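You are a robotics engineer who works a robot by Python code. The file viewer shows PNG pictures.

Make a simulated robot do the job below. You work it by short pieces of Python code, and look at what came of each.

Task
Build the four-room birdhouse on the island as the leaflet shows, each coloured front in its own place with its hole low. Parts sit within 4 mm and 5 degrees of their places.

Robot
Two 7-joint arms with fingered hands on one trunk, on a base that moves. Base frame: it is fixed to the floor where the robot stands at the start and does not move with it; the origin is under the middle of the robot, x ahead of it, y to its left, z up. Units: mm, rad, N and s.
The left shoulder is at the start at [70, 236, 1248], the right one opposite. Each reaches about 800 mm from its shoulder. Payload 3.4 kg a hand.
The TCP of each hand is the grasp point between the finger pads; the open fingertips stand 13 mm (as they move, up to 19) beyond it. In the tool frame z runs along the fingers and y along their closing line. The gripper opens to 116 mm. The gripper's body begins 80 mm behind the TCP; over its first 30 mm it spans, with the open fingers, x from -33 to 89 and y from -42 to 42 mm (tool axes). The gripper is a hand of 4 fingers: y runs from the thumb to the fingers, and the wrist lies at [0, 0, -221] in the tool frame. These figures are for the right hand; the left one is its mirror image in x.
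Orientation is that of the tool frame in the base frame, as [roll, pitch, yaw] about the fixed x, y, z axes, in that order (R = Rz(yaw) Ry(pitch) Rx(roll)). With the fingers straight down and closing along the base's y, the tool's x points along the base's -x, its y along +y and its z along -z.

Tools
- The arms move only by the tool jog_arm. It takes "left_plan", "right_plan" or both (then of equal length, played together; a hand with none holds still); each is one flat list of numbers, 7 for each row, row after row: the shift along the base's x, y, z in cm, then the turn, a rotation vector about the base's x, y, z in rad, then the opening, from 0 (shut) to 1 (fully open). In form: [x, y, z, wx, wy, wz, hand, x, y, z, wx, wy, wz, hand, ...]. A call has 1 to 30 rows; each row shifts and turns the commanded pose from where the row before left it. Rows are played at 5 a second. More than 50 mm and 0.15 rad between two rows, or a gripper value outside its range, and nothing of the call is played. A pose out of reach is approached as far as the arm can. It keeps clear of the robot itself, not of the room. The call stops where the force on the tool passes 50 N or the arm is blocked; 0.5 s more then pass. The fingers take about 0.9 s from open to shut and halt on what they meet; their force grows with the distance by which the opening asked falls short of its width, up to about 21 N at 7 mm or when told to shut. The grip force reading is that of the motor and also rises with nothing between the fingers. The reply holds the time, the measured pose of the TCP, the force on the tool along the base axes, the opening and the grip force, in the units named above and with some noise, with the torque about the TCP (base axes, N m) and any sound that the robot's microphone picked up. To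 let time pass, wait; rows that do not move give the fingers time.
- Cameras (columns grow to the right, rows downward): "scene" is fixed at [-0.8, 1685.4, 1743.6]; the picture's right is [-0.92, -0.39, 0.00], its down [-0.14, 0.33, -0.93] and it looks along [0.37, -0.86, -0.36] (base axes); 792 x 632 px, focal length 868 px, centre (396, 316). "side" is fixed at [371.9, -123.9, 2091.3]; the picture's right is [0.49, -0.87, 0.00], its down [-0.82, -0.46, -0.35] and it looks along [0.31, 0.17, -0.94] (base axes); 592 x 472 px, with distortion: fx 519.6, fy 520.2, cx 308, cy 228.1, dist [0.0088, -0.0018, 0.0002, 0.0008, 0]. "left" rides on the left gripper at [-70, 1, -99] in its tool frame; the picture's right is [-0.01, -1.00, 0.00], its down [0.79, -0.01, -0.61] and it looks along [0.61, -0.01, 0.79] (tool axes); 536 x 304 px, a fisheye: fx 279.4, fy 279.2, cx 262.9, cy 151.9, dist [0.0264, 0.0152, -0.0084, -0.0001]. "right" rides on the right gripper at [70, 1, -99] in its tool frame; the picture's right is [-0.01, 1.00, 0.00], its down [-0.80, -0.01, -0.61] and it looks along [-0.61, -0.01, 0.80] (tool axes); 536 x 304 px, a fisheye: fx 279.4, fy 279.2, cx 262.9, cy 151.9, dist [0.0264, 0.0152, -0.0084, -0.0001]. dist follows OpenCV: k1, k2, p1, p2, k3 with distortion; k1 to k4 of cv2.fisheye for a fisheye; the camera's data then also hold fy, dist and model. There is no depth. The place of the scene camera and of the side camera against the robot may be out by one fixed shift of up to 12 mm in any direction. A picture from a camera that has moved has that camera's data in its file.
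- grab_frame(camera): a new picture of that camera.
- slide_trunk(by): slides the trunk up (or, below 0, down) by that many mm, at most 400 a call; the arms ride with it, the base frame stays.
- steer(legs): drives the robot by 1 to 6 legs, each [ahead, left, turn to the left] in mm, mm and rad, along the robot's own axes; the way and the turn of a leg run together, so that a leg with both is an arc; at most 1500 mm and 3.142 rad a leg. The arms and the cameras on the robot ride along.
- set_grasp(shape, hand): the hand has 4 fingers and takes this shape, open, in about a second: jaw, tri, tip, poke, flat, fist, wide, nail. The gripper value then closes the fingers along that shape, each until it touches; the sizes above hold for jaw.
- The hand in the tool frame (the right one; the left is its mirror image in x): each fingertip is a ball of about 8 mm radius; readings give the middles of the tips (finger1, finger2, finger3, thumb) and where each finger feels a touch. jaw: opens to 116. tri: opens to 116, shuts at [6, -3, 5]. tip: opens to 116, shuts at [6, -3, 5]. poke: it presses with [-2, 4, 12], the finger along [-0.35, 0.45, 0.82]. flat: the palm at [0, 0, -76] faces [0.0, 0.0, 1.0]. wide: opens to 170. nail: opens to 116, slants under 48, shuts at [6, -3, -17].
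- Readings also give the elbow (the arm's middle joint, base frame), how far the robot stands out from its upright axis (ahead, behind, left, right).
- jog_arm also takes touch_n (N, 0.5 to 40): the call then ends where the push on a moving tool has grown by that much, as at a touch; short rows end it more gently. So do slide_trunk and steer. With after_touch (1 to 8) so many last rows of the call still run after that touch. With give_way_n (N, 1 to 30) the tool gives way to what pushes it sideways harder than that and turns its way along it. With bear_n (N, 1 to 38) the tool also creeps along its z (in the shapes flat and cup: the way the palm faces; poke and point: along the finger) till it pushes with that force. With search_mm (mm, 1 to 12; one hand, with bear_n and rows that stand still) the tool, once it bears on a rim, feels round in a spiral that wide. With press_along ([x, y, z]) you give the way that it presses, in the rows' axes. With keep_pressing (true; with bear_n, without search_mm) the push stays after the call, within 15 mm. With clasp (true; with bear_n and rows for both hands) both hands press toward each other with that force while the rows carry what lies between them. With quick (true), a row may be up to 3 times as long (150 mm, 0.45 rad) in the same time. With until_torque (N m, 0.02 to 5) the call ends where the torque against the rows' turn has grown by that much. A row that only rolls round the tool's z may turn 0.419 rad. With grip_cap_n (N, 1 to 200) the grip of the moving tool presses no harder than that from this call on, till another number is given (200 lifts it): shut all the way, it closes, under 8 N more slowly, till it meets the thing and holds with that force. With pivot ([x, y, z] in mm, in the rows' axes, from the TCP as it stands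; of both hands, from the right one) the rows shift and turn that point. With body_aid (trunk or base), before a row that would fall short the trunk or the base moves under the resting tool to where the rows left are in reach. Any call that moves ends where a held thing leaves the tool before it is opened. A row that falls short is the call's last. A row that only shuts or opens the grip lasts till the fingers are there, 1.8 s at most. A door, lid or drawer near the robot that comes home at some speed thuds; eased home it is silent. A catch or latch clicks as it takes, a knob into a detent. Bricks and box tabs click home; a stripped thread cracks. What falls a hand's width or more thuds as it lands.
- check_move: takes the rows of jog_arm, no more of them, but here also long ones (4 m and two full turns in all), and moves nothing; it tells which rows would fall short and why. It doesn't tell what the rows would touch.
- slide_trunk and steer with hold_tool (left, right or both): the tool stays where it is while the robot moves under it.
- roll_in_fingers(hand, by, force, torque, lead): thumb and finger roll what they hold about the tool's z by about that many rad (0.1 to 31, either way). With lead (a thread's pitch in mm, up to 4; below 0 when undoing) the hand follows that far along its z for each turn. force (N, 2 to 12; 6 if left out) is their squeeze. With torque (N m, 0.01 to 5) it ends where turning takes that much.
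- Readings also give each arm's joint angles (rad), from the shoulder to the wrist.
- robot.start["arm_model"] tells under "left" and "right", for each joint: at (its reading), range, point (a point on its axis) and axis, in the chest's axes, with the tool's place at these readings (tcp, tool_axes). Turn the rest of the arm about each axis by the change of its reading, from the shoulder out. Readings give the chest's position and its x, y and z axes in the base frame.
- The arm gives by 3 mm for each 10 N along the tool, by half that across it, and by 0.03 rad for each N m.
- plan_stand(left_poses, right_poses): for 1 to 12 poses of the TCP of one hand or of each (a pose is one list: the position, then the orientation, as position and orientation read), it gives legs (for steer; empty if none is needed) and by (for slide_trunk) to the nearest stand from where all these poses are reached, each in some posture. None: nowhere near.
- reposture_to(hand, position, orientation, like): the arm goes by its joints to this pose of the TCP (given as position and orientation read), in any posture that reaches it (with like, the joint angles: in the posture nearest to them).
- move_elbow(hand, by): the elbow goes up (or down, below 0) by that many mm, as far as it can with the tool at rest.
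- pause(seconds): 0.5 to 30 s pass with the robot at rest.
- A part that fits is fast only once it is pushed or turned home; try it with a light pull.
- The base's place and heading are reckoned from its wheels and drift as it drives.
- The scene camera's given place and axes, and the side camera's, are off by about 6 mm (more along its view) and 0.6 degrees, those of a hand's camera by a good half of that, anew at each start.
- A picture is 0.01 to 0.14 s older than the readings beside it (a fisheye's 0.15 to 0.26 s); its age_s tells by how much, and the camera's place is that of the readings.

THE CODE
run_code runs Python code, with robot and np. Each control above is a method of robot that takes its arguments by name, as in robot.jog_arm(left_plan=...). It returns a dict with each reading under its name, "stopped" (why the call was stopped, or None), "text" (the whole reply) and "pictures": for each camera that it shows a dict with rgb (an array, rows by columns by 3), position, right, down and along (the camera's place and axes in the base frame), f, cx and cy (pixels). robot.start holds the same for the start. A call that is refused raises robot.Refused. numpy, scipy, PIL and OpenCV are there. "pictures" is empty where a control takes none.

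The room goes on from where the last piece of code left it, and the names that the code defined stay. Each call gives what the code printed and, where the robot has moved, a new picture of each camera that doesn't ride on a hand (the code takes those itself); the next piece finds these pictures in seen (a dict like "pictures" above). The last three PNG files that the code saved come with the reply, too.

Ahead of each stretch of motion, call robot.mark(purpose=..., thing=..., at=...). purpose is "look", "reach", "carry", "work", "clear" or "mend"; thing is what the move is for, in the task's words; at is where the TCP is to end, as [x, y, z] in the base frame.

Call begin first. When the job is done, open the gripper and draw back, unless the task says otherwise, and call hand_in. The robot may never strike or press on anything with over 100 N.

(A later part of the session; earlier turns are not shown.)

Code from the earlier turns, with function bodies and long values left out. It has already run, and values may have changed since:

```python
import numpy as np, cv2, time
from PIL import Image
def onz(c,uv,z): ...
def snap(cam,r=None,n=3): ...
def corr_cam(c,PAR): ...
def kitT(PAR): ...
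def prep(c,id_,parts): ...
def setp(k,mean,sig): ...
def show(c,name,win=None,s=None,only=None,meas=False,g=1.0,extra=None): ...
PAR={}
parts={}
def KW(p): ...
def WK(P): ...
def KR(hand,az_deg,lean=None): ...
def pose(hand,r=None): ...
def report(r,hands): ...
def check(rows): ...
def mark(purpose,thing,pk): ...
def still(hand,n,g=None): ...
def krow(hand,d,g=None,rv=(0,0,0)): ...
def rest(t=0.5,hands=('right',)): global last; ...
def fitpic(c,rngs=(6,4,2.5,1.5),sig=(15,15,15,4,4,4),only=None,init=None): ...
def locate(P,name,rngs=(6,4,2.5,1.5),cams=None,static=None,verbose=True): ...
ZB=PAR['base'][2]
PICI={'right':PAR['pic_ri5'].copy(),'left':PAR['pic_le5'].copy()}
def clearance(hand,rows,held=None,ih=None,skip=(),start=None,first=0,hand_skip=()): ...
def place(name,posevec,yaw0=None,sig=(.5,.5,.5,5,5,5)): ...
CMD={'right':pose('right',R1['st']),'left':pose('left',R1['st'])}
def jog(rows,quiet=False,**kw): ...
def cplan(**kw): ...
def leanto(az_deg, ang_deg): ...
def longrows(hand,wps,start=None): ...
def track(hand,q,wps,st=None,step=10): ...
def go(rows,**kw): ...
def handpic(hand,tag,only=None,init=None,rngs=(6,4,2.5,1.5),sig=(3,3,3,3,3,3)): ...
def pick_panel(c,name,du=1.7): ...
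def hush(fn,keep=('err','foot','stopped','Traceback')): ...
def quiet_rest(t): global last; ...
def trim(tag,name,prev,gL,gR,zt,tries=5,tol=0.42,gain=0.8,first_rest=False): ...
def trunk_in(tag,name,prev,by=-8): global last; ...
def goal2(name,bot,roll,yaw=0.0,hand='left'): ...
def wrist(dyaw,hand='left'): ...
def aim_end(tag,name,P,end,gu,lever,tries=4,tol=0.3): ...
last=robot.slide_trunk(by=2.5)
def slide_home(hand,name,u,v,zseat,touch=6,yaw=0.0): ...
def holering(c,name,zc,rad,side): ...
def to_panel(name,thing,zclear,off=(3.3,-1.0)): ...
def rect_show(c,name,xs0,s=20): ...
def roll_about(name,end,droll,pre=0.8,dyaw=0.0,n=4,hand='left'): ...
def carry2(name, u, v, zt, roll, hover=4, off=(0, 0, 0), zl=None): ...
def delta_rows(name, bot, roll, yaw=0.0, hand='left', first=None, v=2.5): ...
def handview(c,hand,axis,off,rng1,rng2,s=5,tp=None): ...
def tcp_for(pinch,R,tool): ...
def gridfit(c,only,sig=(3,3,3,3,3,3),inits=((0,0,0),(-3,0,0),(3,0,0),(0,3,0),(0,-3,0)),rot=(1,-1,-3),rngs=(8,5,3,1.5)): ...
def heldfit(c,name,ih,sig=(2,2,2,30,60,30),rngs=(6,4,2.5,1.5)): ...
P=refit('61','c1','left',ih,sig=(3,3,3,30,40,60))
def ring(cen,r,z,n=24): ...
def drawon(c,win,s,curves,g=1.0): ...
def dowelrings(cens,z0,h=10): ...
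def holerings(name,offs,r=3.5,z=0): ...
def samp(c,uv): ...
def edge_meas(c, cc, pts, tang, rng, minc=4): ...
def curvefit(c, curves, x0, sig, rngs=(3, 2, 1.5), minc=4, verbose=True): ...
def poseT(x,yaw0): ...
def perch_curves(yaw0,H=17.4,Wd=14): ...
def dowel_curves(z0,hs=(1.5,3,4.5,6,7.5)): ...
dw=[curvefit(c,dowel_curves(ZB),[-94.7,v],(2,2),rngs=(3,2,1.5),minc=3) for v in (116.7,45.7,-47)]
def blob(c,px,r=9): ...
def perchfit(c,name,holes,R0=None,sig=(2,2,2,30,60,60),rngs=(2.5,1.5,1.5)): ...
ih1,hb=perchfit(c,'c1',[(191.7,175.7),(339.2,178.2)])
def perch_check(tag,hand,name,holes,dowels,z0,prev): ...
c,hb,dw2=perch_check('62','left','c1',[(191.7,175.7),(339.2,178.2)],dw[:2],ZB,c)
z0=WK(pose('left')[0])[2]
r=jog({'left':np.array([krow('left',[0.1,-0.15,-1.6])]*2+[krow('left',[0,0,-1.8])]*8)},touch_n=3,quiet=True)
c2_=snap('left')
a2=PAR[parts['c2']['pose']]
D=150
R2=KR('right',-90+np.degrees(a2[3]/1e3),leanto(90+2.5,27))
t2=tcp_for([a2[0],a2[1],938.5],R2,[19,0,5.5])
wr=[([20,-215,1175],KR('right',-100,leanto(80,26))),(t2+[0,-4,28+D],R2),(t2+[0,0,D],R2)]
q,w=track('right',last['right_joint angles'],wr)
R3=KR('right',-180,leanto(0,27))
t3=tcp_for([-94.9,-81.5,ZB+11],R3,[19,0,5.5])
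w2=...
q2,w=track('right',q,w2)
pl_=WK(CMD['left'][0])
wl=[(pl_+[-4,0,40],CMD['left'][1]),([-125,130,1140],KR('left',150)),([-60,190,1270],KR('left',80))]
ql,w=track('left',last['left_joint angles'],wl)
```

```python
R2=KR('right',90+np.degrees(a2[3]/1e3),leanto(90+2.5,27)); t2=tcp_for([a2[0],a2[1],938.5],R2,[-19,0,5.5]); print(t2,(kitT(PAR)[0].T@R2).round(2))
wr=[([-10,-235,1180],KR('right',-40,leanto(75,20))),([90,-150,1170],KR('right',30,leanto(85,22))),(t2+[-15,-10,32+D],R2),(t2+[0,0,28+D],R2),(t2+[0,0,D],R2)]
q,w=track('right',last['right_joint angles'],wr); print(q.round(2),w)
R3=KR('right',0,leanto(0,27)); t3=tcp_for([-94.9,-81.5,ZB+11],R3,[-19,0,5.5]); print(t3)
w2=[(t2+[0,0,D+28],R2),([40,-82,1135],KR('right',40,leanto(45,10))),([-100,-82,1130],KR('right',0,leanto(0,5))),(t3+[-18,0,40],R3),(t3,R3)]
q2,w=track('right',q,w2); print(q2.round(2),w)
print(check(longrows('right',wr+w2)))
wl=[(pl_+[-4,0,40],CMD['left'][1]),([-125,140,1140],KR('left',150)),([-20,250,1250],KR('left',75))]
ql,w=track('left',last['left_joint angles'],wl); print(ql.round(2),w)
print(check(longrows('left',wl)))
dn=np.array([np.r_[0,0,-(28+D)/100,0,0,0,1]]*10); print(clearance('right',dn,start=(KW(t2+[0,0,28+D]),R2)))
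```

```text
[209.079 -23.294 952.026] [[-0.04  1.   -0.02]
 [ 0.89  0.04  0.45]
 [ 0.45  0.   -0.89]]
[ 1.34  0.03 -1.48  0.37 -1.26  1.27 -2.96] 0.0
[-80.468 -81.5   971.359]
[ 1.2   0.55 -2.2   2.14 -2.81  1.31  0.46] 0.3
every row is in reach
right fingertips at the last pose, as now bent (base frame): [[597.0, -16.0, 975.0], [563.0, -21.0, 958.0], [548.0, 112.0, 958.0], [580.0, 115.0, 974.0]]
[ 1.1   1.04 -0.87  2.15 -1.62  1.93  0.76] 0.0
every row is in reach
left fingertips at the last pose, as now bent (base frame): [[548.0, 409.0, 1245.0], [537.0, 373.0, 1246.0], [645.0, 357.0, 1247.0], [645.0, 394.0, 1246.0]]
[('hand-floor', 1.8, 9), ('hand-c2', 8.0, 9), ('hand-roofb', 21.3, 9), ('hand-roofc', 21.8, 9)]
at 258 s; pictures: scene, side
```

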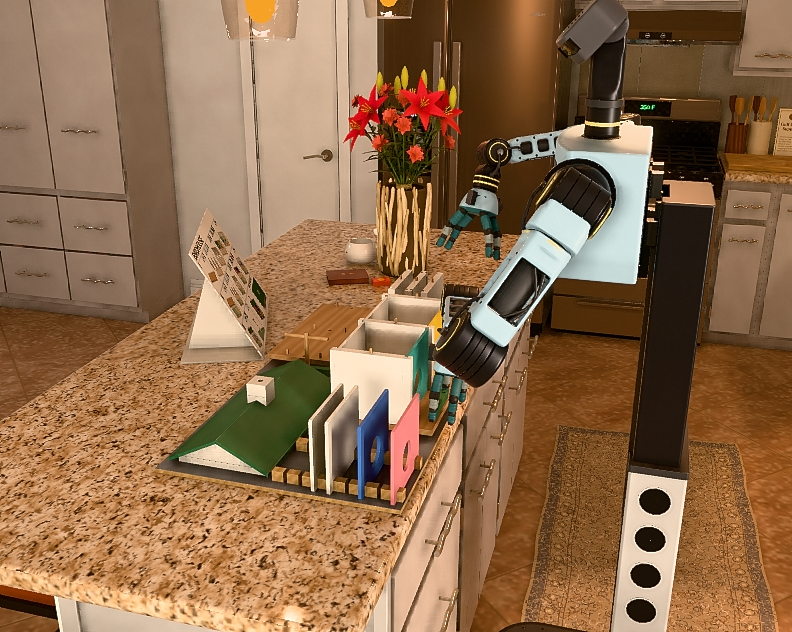

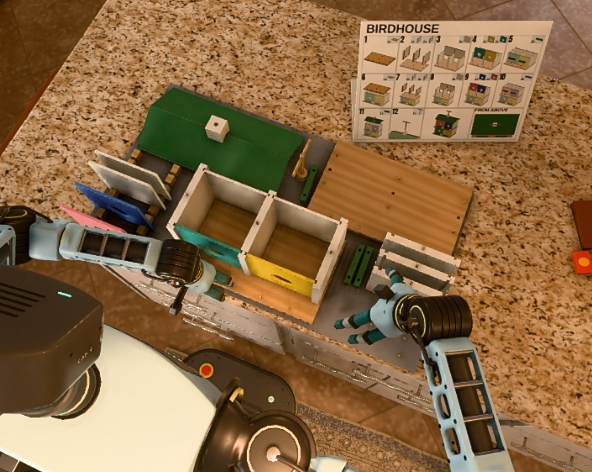

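```python
print(parts['c2'],parts['roofc'])
for n,pv,dm in (('vbar',[224,-12.5,1033,0,0,0],[100,8,8]),('vstem',[224,-12.5,1038,0,0,0],[8,8,110]),('vhold',[224,-12.5,965,0,0,0],[24,24,38])):
    setp(n,pv,(1,1,1,10,1,1)); setp('d'+n,dm,(0.01,0.01,0.01)); parts[n]=dict(parts['roofc'],pose=n,dim='d'+n,edges=[])
pre=t2+[0,-28,36+D]
wr=[([-10,-240,1182],KR('right',-45,leanto(75,20))),([100,-150,1172],KR('right',35,leanto(85,22))),(pre,R2)]
rows=cplan(w=0.145,blend=[60,60],right=[(KW(p),R,1.0) for p,R in wr],left=[(KW(wl[0][0]),None),(KW(wl[1][0]),wl[1][1],1.0),(KW(wl[2][0]),wl[2][1])])
print(len(rows['left']),clearance('left',rows['left'],first=1),clearance('right',rows['right'])); print(check(rows).split('\n')[0])
fin=np.array([np.r_[0,0,-D/100,0,0,0,1]]*10+[np.r_[kitT(PAR)[0]@[0,22/4,-13/4]/10,0,0,0,1]]*4+[np.r_[kitT(PAR)[0]@[0,6/4,-23/4]/10,0,0,0,1]]*4)
print(clearance('right',fin,start=(KW(pre),R2)))
print(np.round(rows['left'][:8],2))
```

```text
{'pose': 'c2', 'dim': 'd_perch'} {'pose': 'roofc', 'dim': 'd_roofc', 'nofit': True}
26 [('hand-c1', 3.6, 1), ('hand-w5', 14.1, 6), ('hand-p6', 17.0, 1), ('hand-base', 20.9, 1)] []
every row is in reach
[('hand-floor', 1.8, 17), ('hand-vbar', 2.0, 13), ('hand-c2', 7.9, 16), ('hand-vstem', 12.7, 17), ('hand-roofb', 21.3, 17), ('hand-roofc', 21.8, 17)]
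[[-0.12 -0.01  1.19  0.    0.    0.    0.72]
 [-0.23  0.18  2.36  0.    0.    0.    0.72]
 [-0.2   0.53  1.98  0.    0.01 -0.03  0.73]
 [-0.17  0.58  1.71  0.    0.01 -0.08  0.78]
 [-0.2   0.75  1.98  0.    0.01 -0.08  0.82]
 [-0.22  0.85  2.15  0.    0.01 -0.08  0.86]
 [-0.19  0.87  2.14  0.    0.01 -0.08  0.91]
 [ 0.04  0.98  2.01  0.    0.01 -0.08  0.95]]
at 258 s; pictures: scene, side
```

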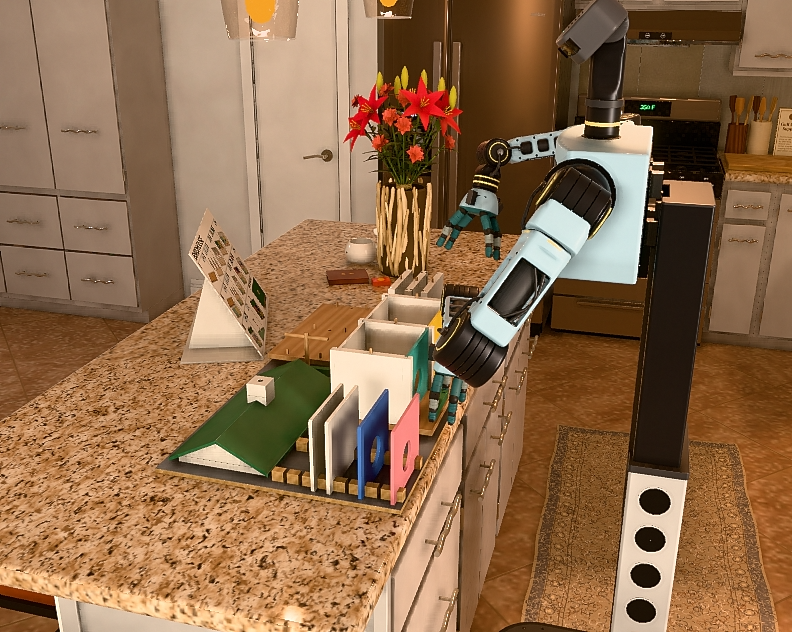

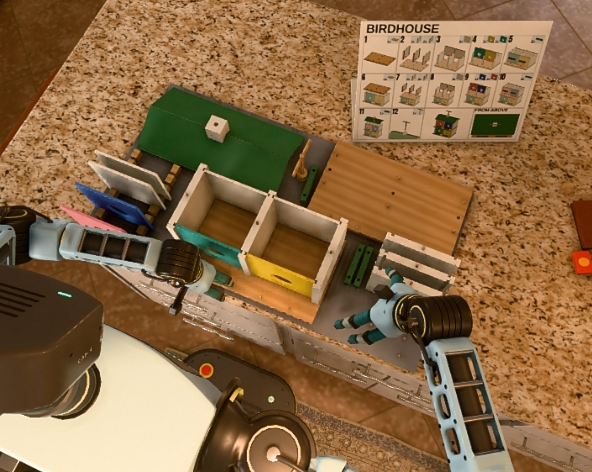

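```python
for n in ('vbar','vstem','vhold'): parts[n]['nofit']=True
mark('clear','green perch',[-20,250,1250])
r=jog({'left':still('left',1,1.0)},quiet=True); report(r,['left'])
pl_=WK(CMD['left'][0])
wl=[(pl_+[-3,0,40],CMD['left'][1]),([-125,140,1140],KR('left',150)),([-20,250,1250],KR('left',75))]
rows=cplan(w=0.145,blend=[30,60],right=[(KW(p),R,1.0) for p,R in wr],left=[(KW(wl[0][0]),None),(KW(wl[1][0]),wl[1][1]),(KW(wl[2][0]),wl[2][1])])
print(len(rows['left']),clearance('left',rows['left'],first=1),clearance('right',rows['right']))
mark('reach','green perch',t2)
r=go(rows); rest(hands=('left','right'))
c=handpic('right','64',init=PICI['right'])
show(c,'a.png')
print(last['left_elbow'],last['right_elbow'],last['chest position'])
```

```text
t 259.1 stopped None
left kit [-112.27   81.96  963.2 ] az -179.57 z-axis [0.0899, -0.0039, -0.9959] F [ 0.2 -1.1  7.9] T [ 0.14 -0.14 -0.01] w 115.8 gf 0.1 q [0.536, 0.567, -1.382, 2.007, -2.599, 1.531, 2.944]
  | left_fingertips: [[-19.7, 66.4, 4.1], [19.1, 57.0, 9.0], [19.4, -57.1, 9.3], [-18.1, -65.4, 4.6]]
  | left_touch: [-, [18.6, 51.1, -0.4], [17.5, -52.1, 2.5], -]
  | left joints allow a turn about the tool's z of: [6.283, -0.349]
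26 [('hand-w5', 13.1, 6), ('hand-c1', 13.6, 1), ('hand-p6', 19.2, 1), ('hand-base', 24.3, 1)] []
t 265.7 stopped None
right kit [ 205.85  -50.91 1137.7 ] az 92.68 z-axis [-0.0196, 0.4525, -0.8916] F [-0.6 -1.  -0.1] T [-0.03  0.    0.01] w 116.1 gf 0.0 q [1.388, 0.244, -1.484, 0.7, -1.272, 1.29, -2.824]
left kit [ -17.8   250.83 1249.7 ] az 75.06 z-axis [0.0054, -0.0014, -1.0] F [ 0.1 -0.3 -0.6] T [-0.02 -0.02  0.04] w 115.8 gf 0.0 q [1.194, 1.084, -0.983, 2.166, -1.583, 1.871, 0.77]
  | left_fingertips: [[-19.7, 66.4, 4.1], [18.9, 66.1, 5.5], [19.0, -66.5, 3.7], [-18.1, -65.4, 4.6]]
  | right_fingertips: [[18.8, 66.5, 4.9], [-18.7, 67.2, 4.5], [-18.6, -65.9, 4.9], [18.2, -65.8, 4.8]]
  | left joints allow a turn about the tool's z of: [3.665, -2.094]
  | right joints allow a turn about the tool's z of: [5.934, -0.175]
  | heard: thud
t 266.3 stopped None
left kit [ -17.79  250.93 1249.7 ] az 75.06 z-axis [0.0054, -0.0014, -1.0] F [0.1 0.1 0.2] T [-0.02  0.02  0.02] w 115.8 gf 0.1 q [1.194, 1.084, -0.983, 2.166, -1.585, 1.871, 0.771]
right kit [ 205.69  -50.59 1137.7 ] az 92.74 z-axis [-0.021, 0.4515, -0.892] F [ 0.1 -0.4  0. ] T [-0.   -0.01  0.02] w 116.1 gf 0.0 q [1.388, 0.244, -1.484, 0.7, -1.272, 1.29, -2.824]
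  | left_fingertips: [[-19.7, 66.4, 4.1], [18.9, 66.1, 5.5], [19.0, -66.5, 3.7], [-18.1, -65.4, 4.6]]
  | right_fingertips: [[18.8, 66.5, 4.9], [-18.7, 67.2, 4.5], [-18.6, -65.9, 4.9], [18.2, -65.8, 4.8]]
res [('ri64', 439, 0.24)]
ri64 [-4.3  -1.17  0.53 -0.77 -1.11  0.31] [0.74 0.6  0.63 0.19 0.27 0.13]
true [ 204.75  -50.1  1137.28] az 92.66 [-0.021  0.448 -0.894] offset [-0.93  0.49 -0.42]
[390.8, 595.6, 1383.9] [598.8, -127.6, 1376.9] [233.3, 109.3, 1421.5]
at 266 s; pictures: scene, side, a.png
```

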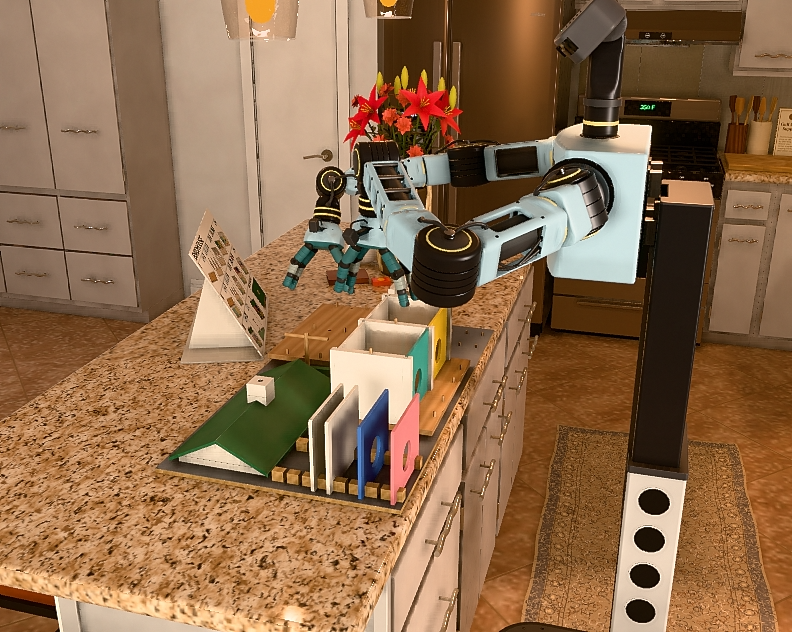

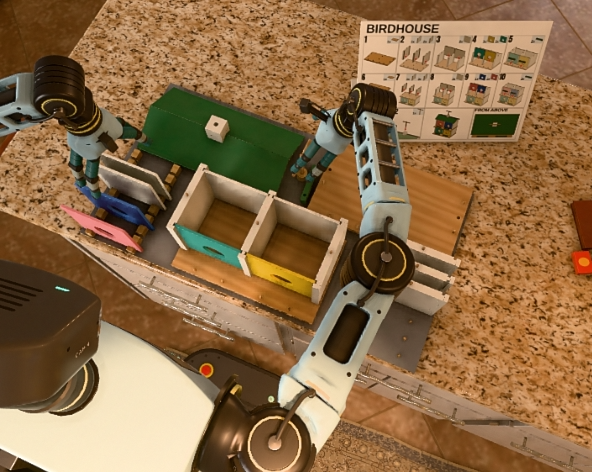

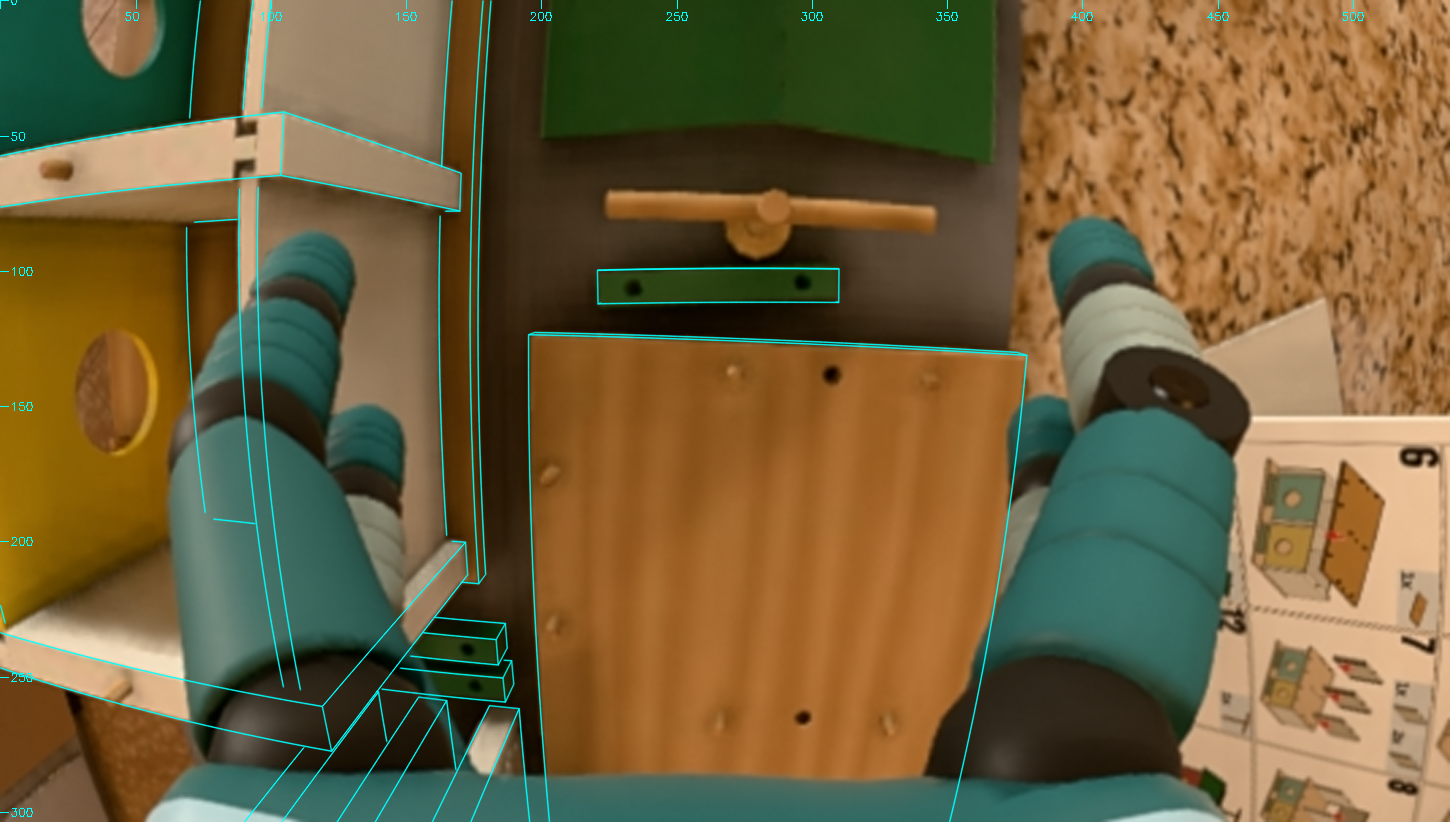

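```python
print(r['text'][-300:])
s=snap('side',n=5); s0=P['side']
Image.fromarray(s['rgb'].astype(np.uint8)).resize((1776,1416),Image.BICUBIC).save('a.png')
s2=snap('scene',n=5); Image.fromarray(s2['rgb'].astype(np.uint8)[300:,300:]).resize((492*3,332*3),Image.BICUBIC).save('b.png')
cl_=snap('left'); Image.fromarray(cl_['rgb'].astype(np.uint8)).resize((536*3,304*3),Image.BICUBIC).save('c.png')
```

```text
e tool's z of: [5.934, -0.175]
trunk travel left (down, up): [-927.0, 13.0]
robot x, y, heading: [227.3, 107.2, 0.112]
stands out: [698.0, 263.0, 540.0, 338.0]
chest position: [233.3, 109.1, 1421.5]
chest axes: [[0.9935, 0.1137, -0.0031], [-0.1137, 0.9935, -0.0005], [0.003, 0.0009, 1.0]]
heard: thud
at 266 s; pictures: a.png, b.png, c.png
```

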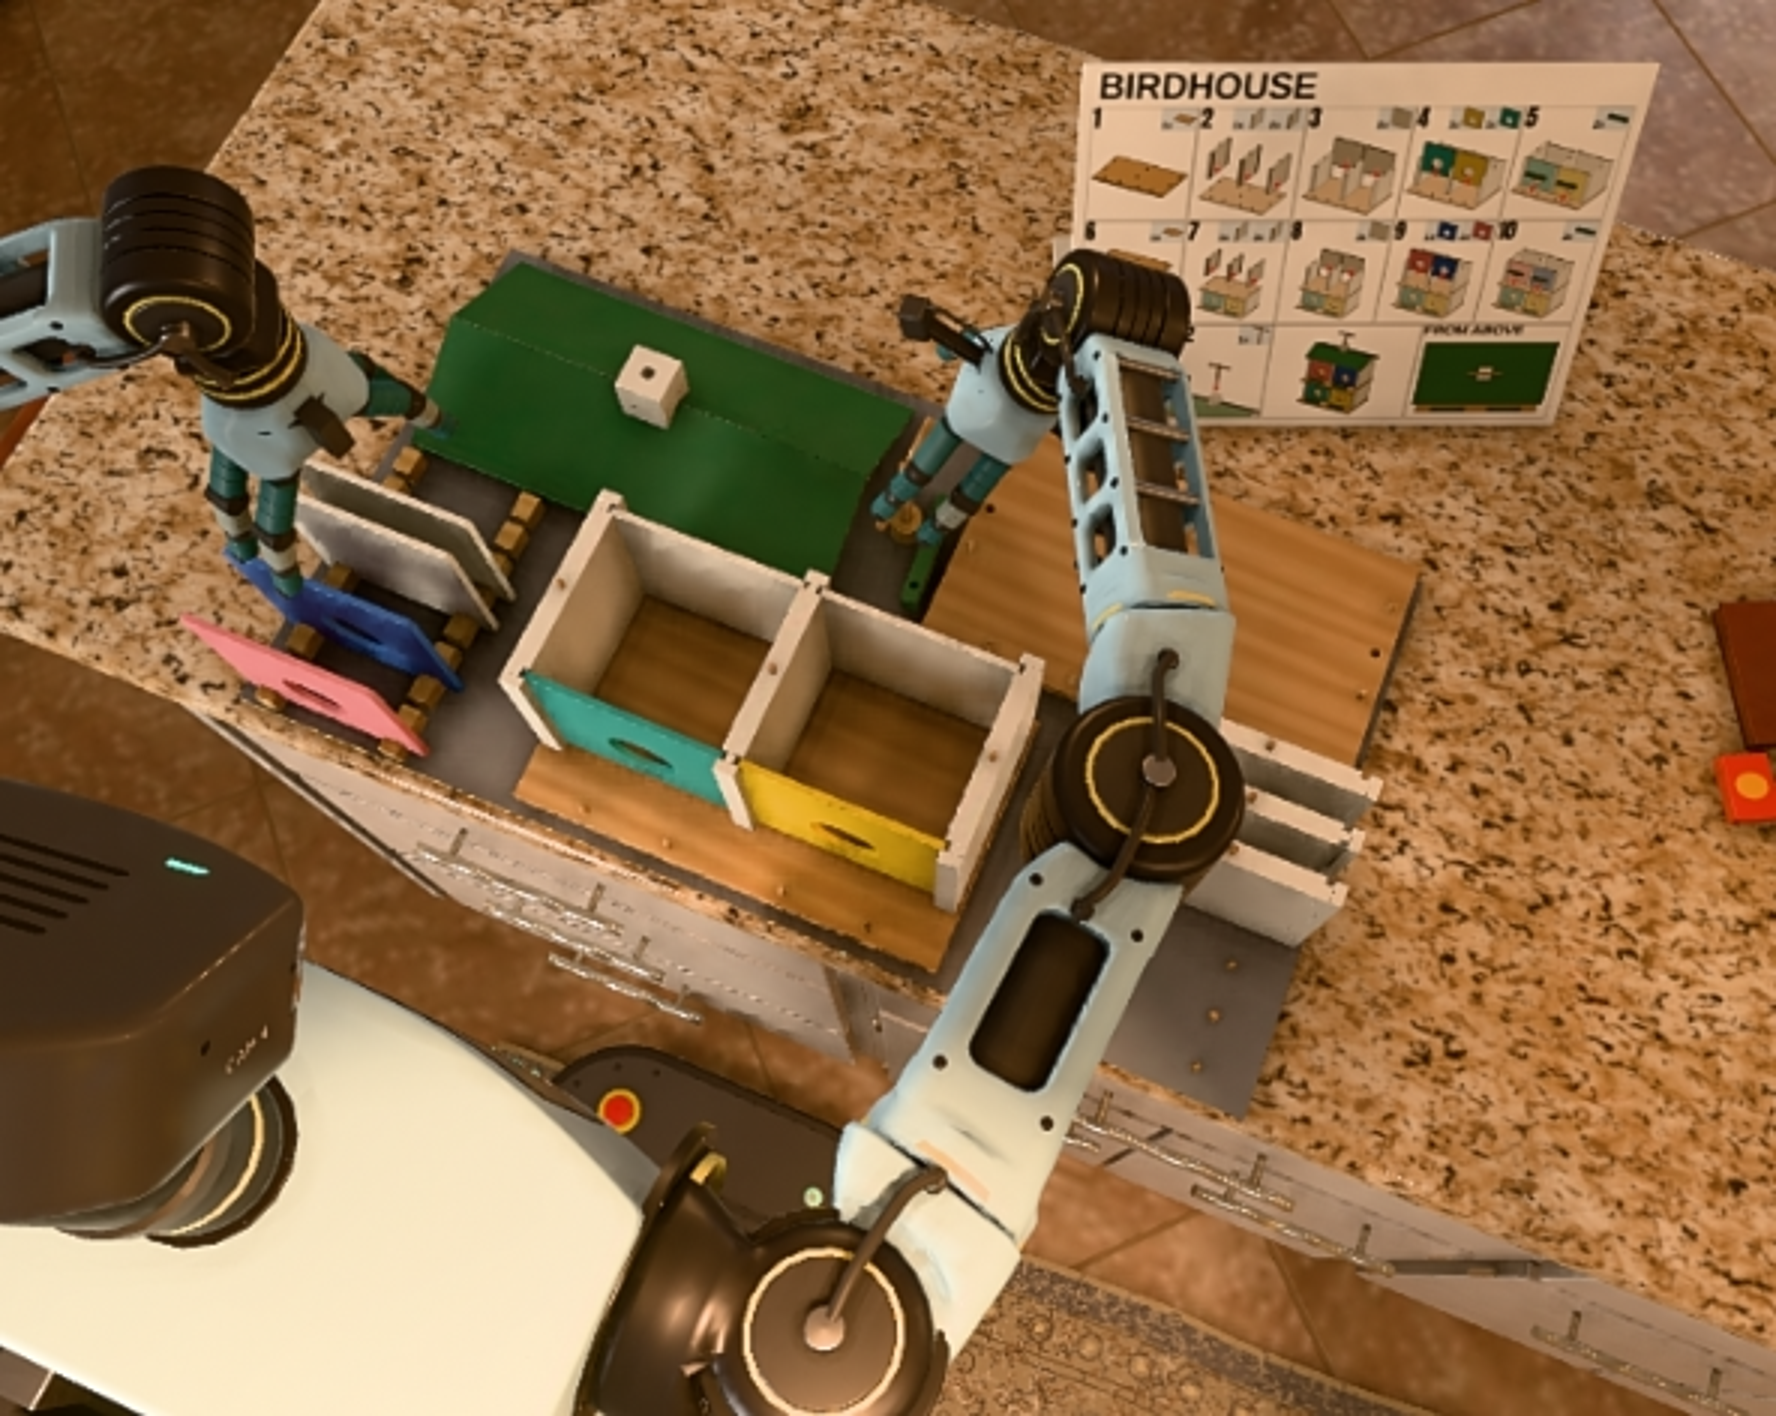

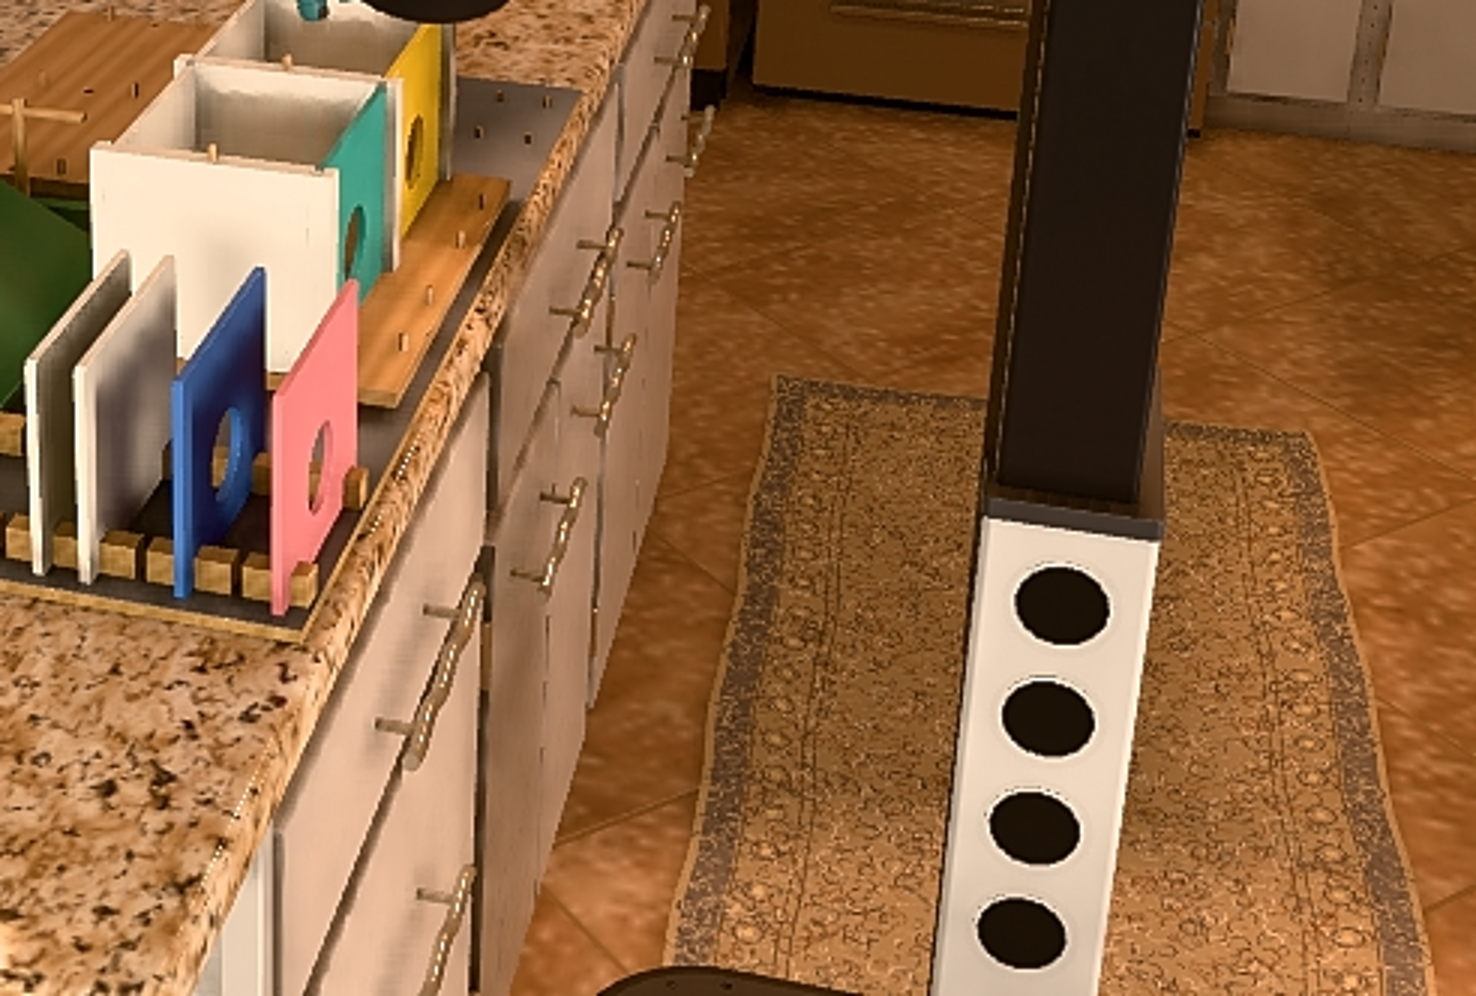

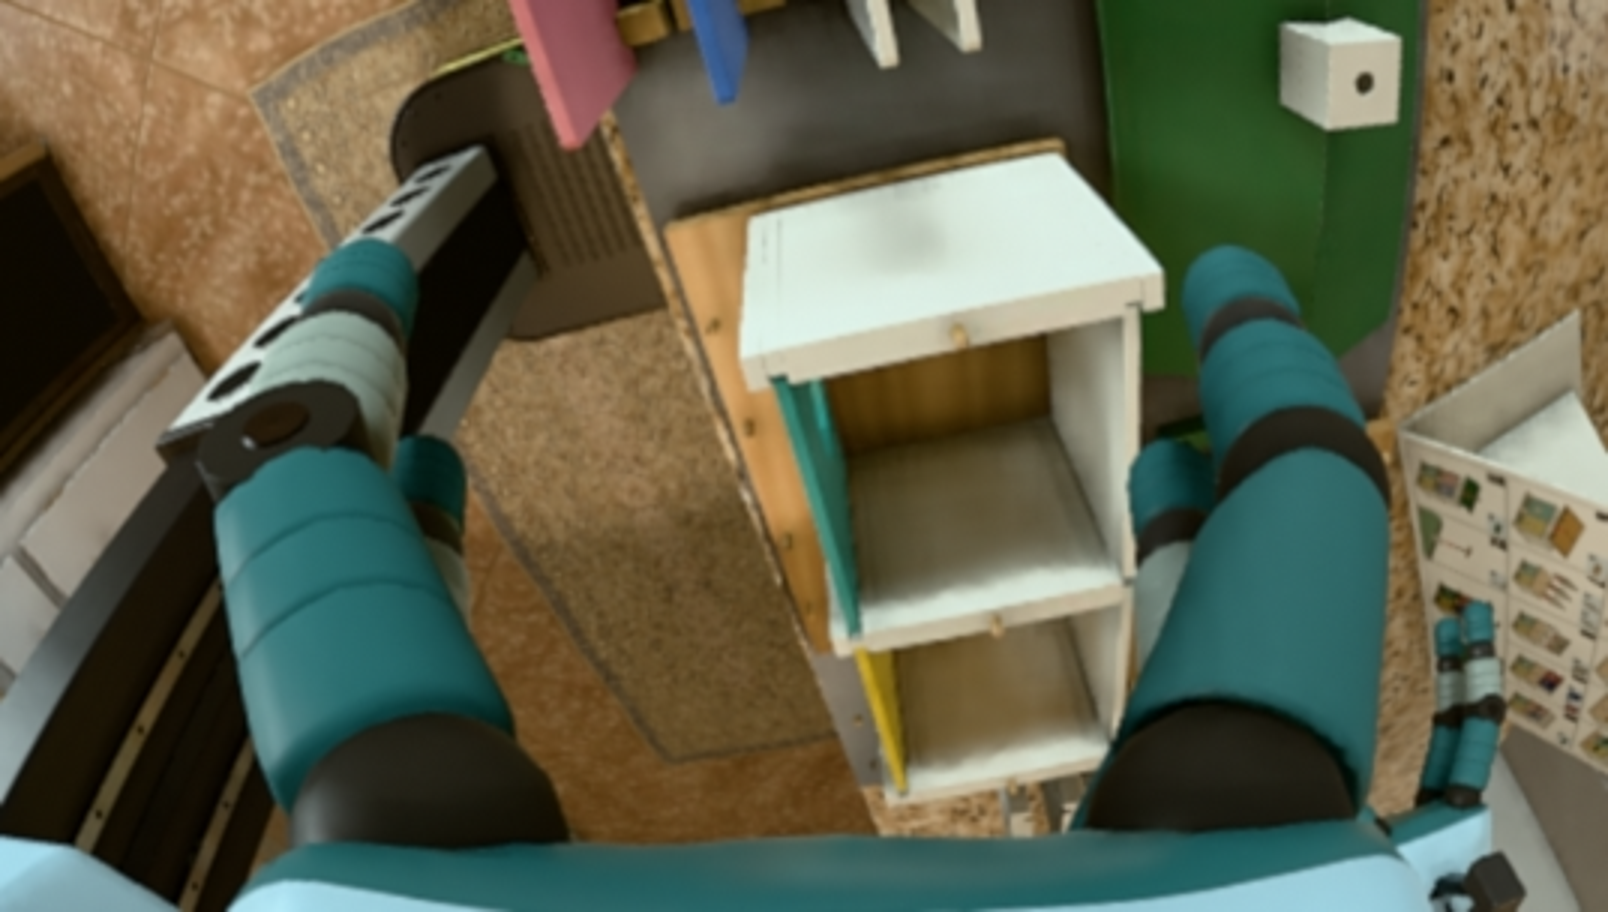

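```python
cL=snap('left',n=8); prep(cL,'le64',parts); gridfit(cL,[n for n in parts if n!='c1'],inits=((-2,0,0),))
Image.fromarray(drawon(cL,(120,0,220,70),12,[],0.7)).save('a.png')
cc=corr_cam(cL,PAR)
for z in (0,150,200,250,300,350): print(z,[WK(onz(cc,px,z)).round(0).tolist() for px in [(169,18.5),(175,20),(131,48),(143,26),(172,112)]])
print(WK([227.3,107.2,0]))
print(robot.start.keys()); print({k:v for k,v in robot.start['arm_model'].items() if k not in('left','right')})
```

```text
res [('le64', 660, 0.3)]
le64 [ 0.61 -0.26 -5.71 -2.03 -0.42  0.33] [0.59 0.65 0.47 0.25 0.24 0.15]
true [ -19.76  251.64 1249.12] az 75.32 [ 0.002  0.    -1.   ] offset [-1.97  0.72 -0.58]
0 [[[-486.0, 201.0, 0.0]], [[-460.0, 184.0, 0.0]], [[-740.0, 129.0, 0.0]], [[-629.0, 212.0, 0.0]], [[-676.0, -294.0, 0.0]]]
150 [[[-433.0, 215.0, 150.0]], [[-410.0, 199.0, 150.0]], [[-659.0, 150.0, 150.0]], [[-559.0, 225.0, 150.0]], [[-601.0, -225.0, 150.0]]]
200 [[[-415.0, 219.0, 200.0]], [[-393.0, 204.0, 200.0]], [[-631.0, 157.0, 200.0]], [[-536.0, 229.0, 200.0]], [[-576.0, -203.0, 200.0]]]
250 [[[-397.0, 223.0, 250.0]], [[-376.0, 210.0, 250.0]], [[-604.0, 164.0, 250.0]], [[-513.0, 233.0, 250.0]], [[-551.0, -180.0, 250.0]]]
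300 [[[-379.0, 228.0, 300.0]], [[-359.0, 215.0, 300.0]], [[-577.0, 171.0, 300.0]], [[-490.0, 237.0, 300.0]], [[-527.0, -157.0, 300.0]]]
350 [[[-362.0, 232.0, 350.0]], [[-342.0, 220.0, 350.0]], [[-550.0, 179.0, 350.0]], [[-467.0, 241.0, 350.0]], [[-502.0, -134.0, 350.0]]]
[-415.335   18.143    0.   ]
dict_keys(['stopped', 'text', 'clock', 'left_position', 'left_orientation', 'left_force', 'left_wrist_torque', 'left_gripper_width', 'left_grip_force', 'left_shape', 'left_fingertips', 'left_joint angles', 'left_elbow', 'right_position', 'right_orientation', 'right_force', 'right_wrist_torque', 'right_gripper_width', 'right_grip_force', 'right_shape', 'right_fingertips', 'right_joint angles', 'right_elbow', 'trunk travel left (down, up)', 'robot x, y, heading', 'stands out', 'chest position', 'chest axes', 'pictures', 'arm_model'])
{}
at 266 s; pictures: a.png
```

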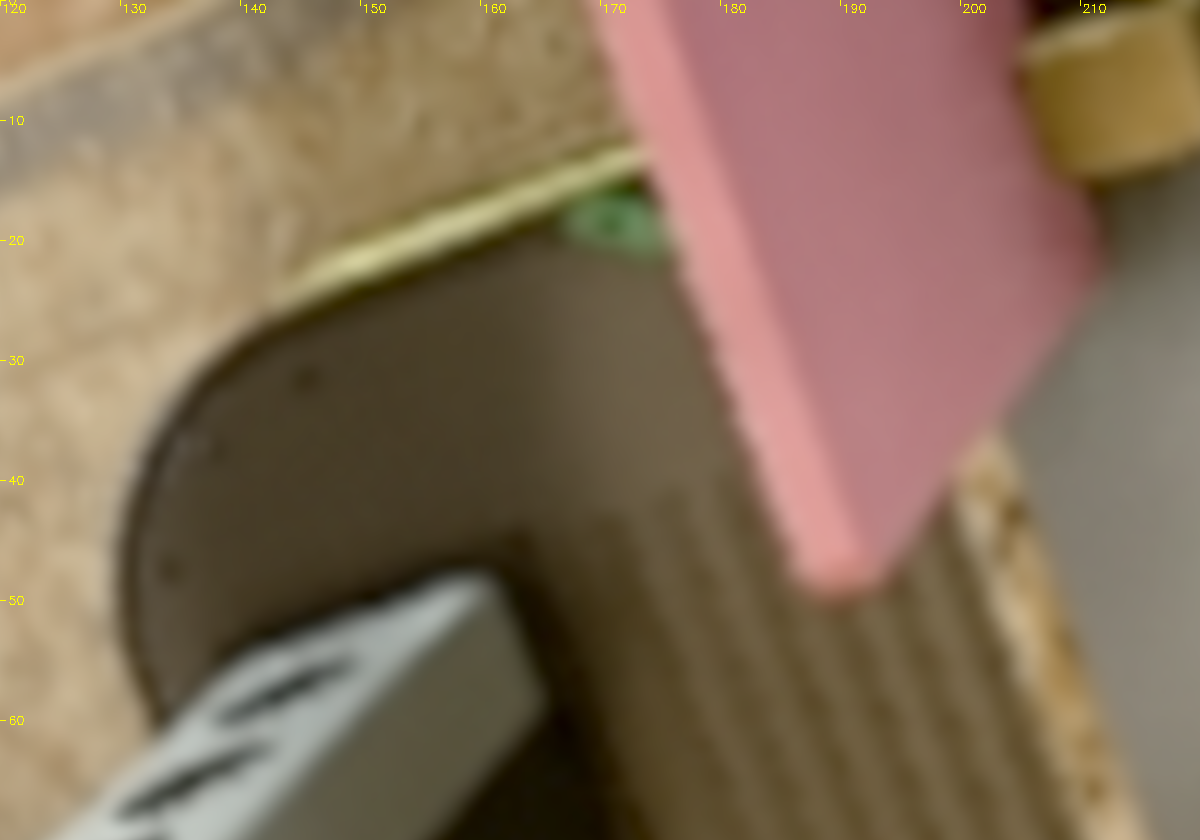

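```python
setp('c1gone',[-395,213,232,0,0,0],(1,1,1,1,1,1)); parts['c1']=dict(parts['c1'],pose='c1gone',nofit=True)
setp('c2b',PAR['c2'],(2,2,0.3,20,0.01,0.01)); parts['c2']=dict(parts['c2'],pose='c2b'); c['parts']['c2']=parts['c2']
locate({'right':c},'c2',rngs=(2.5,1.5))
cc=corr_cam(c,PAR)
Image.fromarray(drawon(c,(210,55,360,150),9,holerings('c2',[(35,0),(-35,0)]),0.7)).save('a.png')
for z in (1029,): print([WK(onz(cc,px,z)).round(1).tolist() for px in [(224.3,75.5),(346,81.3)]])
print(WK(onz(cc,(286,76.5),1038)).round(1), [WK(onz(cc,(280,84),z)).round(1) for z in (945,955,965)])
```

```text
res [('ri64', 439, 0.22)]
c2 [209.71 -37.79 944.73  67.46  -0.     0.  ] sd [0.35 0.25 0.3  7.71 0.01 0.01] bottom centre [209.71 -37.79 927.36] [('right', 38)]
[[[175.4, -12.7, 1029.0]], [[275.8, -12.5, 1029.0]]]
[[ 224.8  -12.7 1038. ]] [array([[225.4, -13.6, 945. ]]), array([[224.9, -14.2, 955. ]]), array([[224.3, -14.7, 965. ]])]
at 266 s; pictures: a.png
```

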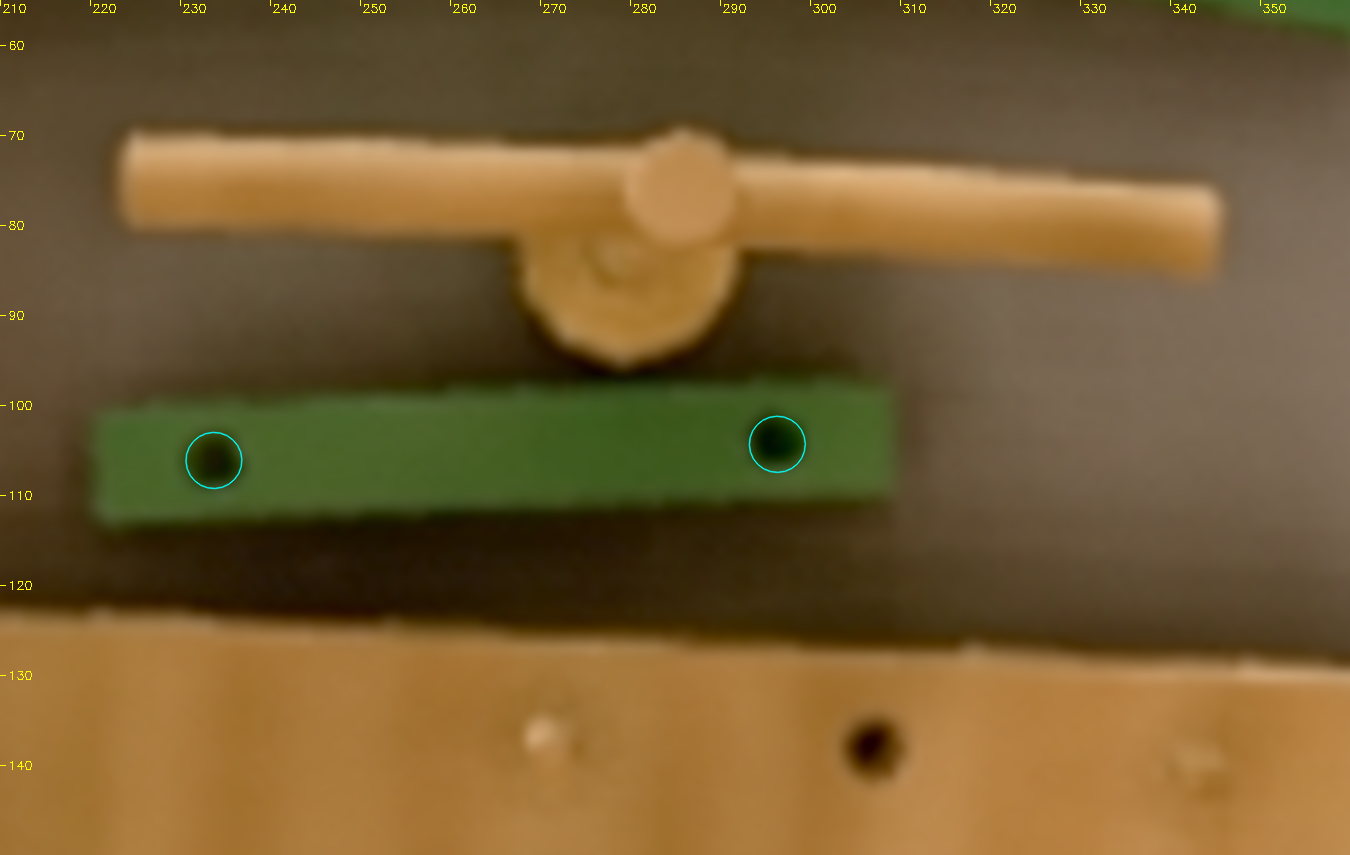

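```python
PAR['vbar'][:2]=[225.5,-12.6]; PAR['vstem'][:2]=[225,-12.7]; PAR['vhold'][:2]=[225,-13]
def trunk(by,**kw):
    global last
    z0={h:pose(h)[0].copy() for h in CMD}
    last=robot.slide_trunk(by=by,**kw); print('trunk',last['stopped'],last['chest position'], last['text'].split('\n')[-1] if 'heard' in last['text'] else '')
    for h in CMD: CMD[h]=(CMD[h][0]+[0,0,by],CMD[h][1]) if last['stopped'] is None else pose(h)
trunk(-150); rest(hands=('right','left'))
c=handpic('right','65',init=PAR['pic_ri64'].copy())
show(c,'a.png')
print([ (WK(CMD[h][0])-WK(pose(h)[0])).round(1) for h in CMD])
```

```text
trunk None [234.3, 109.4, 1268.4] 
t 269.0 stopped None
right kit [206.95 -50.94 988.5 ] az 92.74 z-axis [-0.021, 0.4515, -0.892] F [-0.  -0.2  0.1] T [-0.03 -0.01 -0.02] w 116.1 gf 0.0 q [1.403, 0.25, -1.508, 0.705, -1.246, 1.286, -2.822]
left kit [ -18.38  250.19 1101.4 ] az 75.06 z-axis [0.0054, -0.0014, -1.0] F [-0.1  0.4 -0.1] T [ 0.    0.01 -0.01] w 115.8 gf 0.1 q [1.225, 1.086, -1.005, 2.162, -1.569, 1.868, 0.773]
  | left_fingertips: [[-19.7, 66.4, 4.1], [18.9, 66.1, 5.5], [19.0, -66.5, 3.7], [-18.1, -65.4, 4.6]]
  | right_fingertips: [[18.8, 66.5, 4.9], [-18.7, 67.2, 4.5], [-18.6, -65.9, 4.9], [18.2, -65.8, 4.8]]
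res [('ri65', 179, 0.43)]
ri65 [-1.75 -4.46  0.62 -0.62 -2.1   1.22] [1.84 2.74 1.02 0.43 0.3  0.47]
true [205.73 -49.34 986.96] az 92.53 [-0.024  0.45  -0.893] offset [-1.22  1.59 -1.54]
[array([ 2.1, -0.4, -0.5]), array([-1.6, -0.2, -1.4])]
at 269 s; pictures: scene, side, a.png
```

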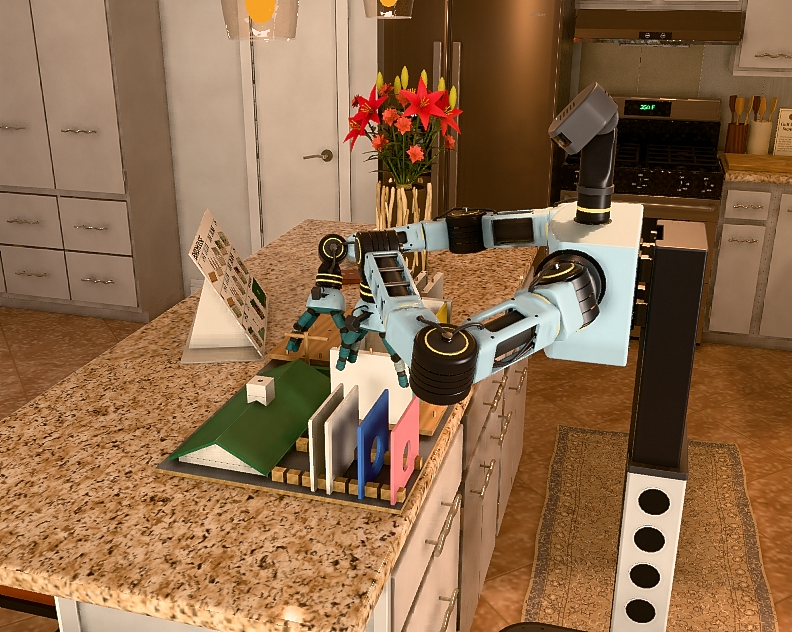

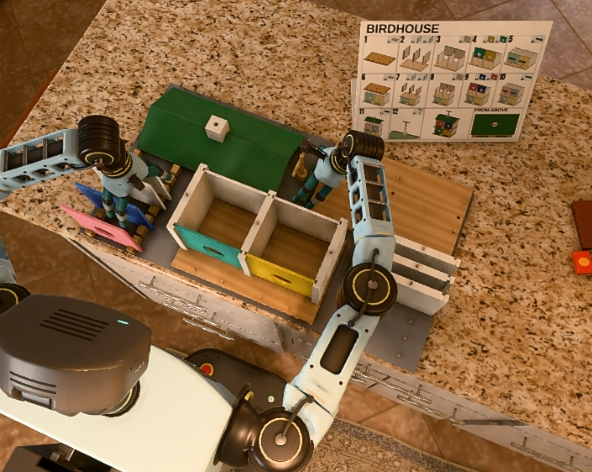

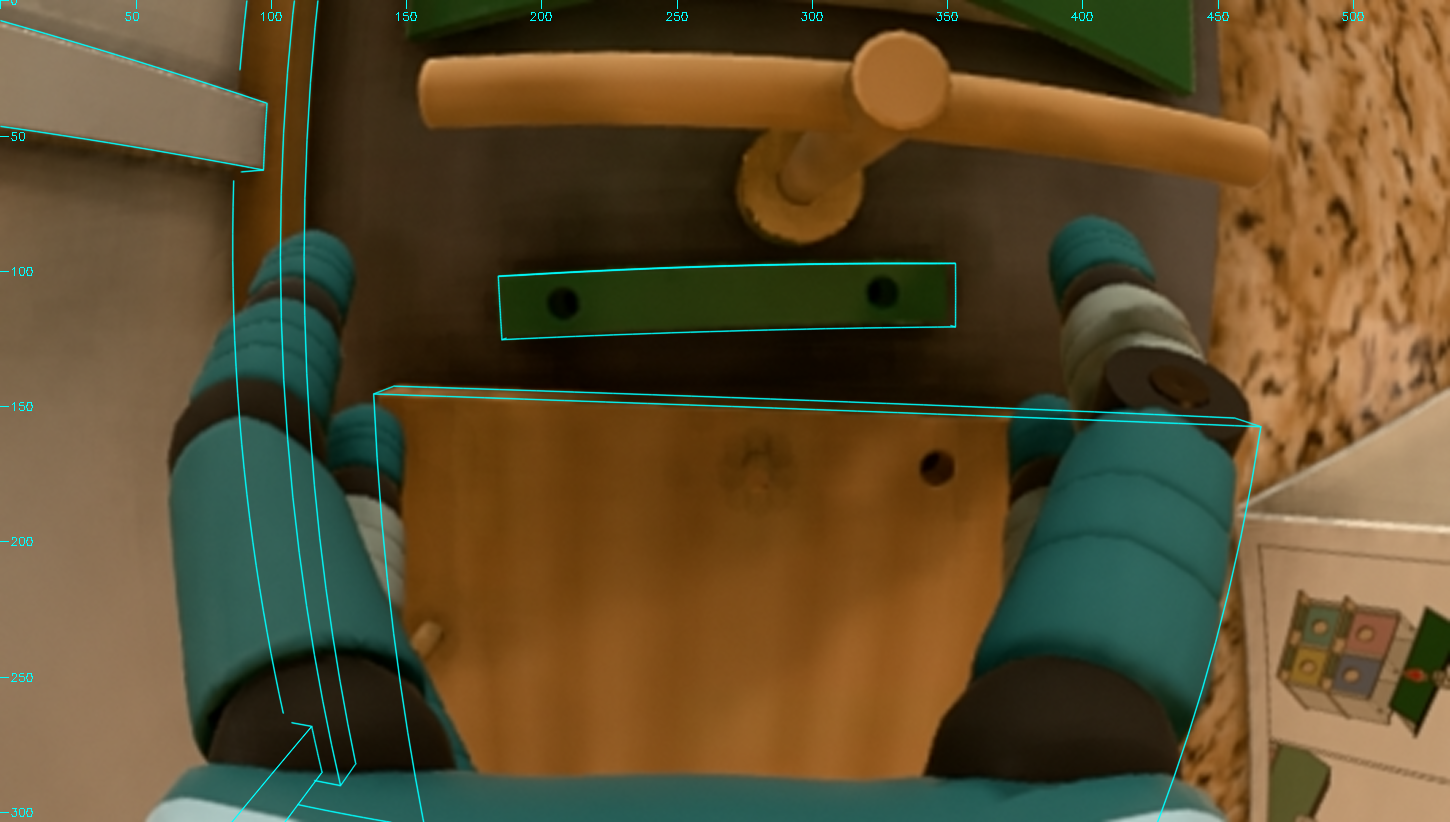

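```python
t2=tcp_for([209.3,-37.2,940.0],R2,[-19,0,5.5]); d=t2-np.array([205.7,-49.6,987.8]); print(d)
rows=np.array([krow('right',[d[0]/4,19/4,-16/4])]*4+[krow('right',[0,(d[1]-19)/5,(d[2]+16)/5])]*5)
print(clearance('right',rows,start=(KW([205.7,-49.6,987.8]),pose('right')[1])))
r=go({'right':rows},touch_n=3,quiet=True); print(r['stopped']); rest(hands=('right',))
c=handpic('right','66',init=PAR['pic_ri65'].copy())
show(c,'a.png')
```

```text
[  2.955  26.818 -34.274]
[('hand-floor', 3.1, 8), ('hand-vbar', 4.5, 4), ('hand-c2', 7.5, 7), ('hand-vstem', 11.3, 8), ('hand-roofc', 20.9, 8), ('hand-roofb', 21.4, 8)]
None
t 272.0 stopped None
right kit [210.15 -22.72 954.1 ] az 92.74 z-axis [-0.021, 0.4515, -0.892] F [-0.2 -0.6 -0.1] T [-0.01  0.02  0.02] w 116.1 gf 0.0 q [1.349, 0.075, -1.508, 0.463, -1.248, 1.257, -2.913]
  | right_fingertips: [[18.8, 66.5, 4.9], [-18.7, 67.2, 4.5], [-18.6, -65.9, 4.9], [18.2, -65.8, 4.8]]
res [('ri66', 123, 0.46)]
ri66 [-1.97  0.35 -4.82 -1.5  -1.68 -0.21] [2.05 2.17 1.14 0.43 0.3  0.25]
true [208.61 -21.33 954.04] az 92.99 [-0.024  0.45  -0.893] offset [-1.54  1.39 -0.06]
at 272 s; pictures: scene, side, a.png
```

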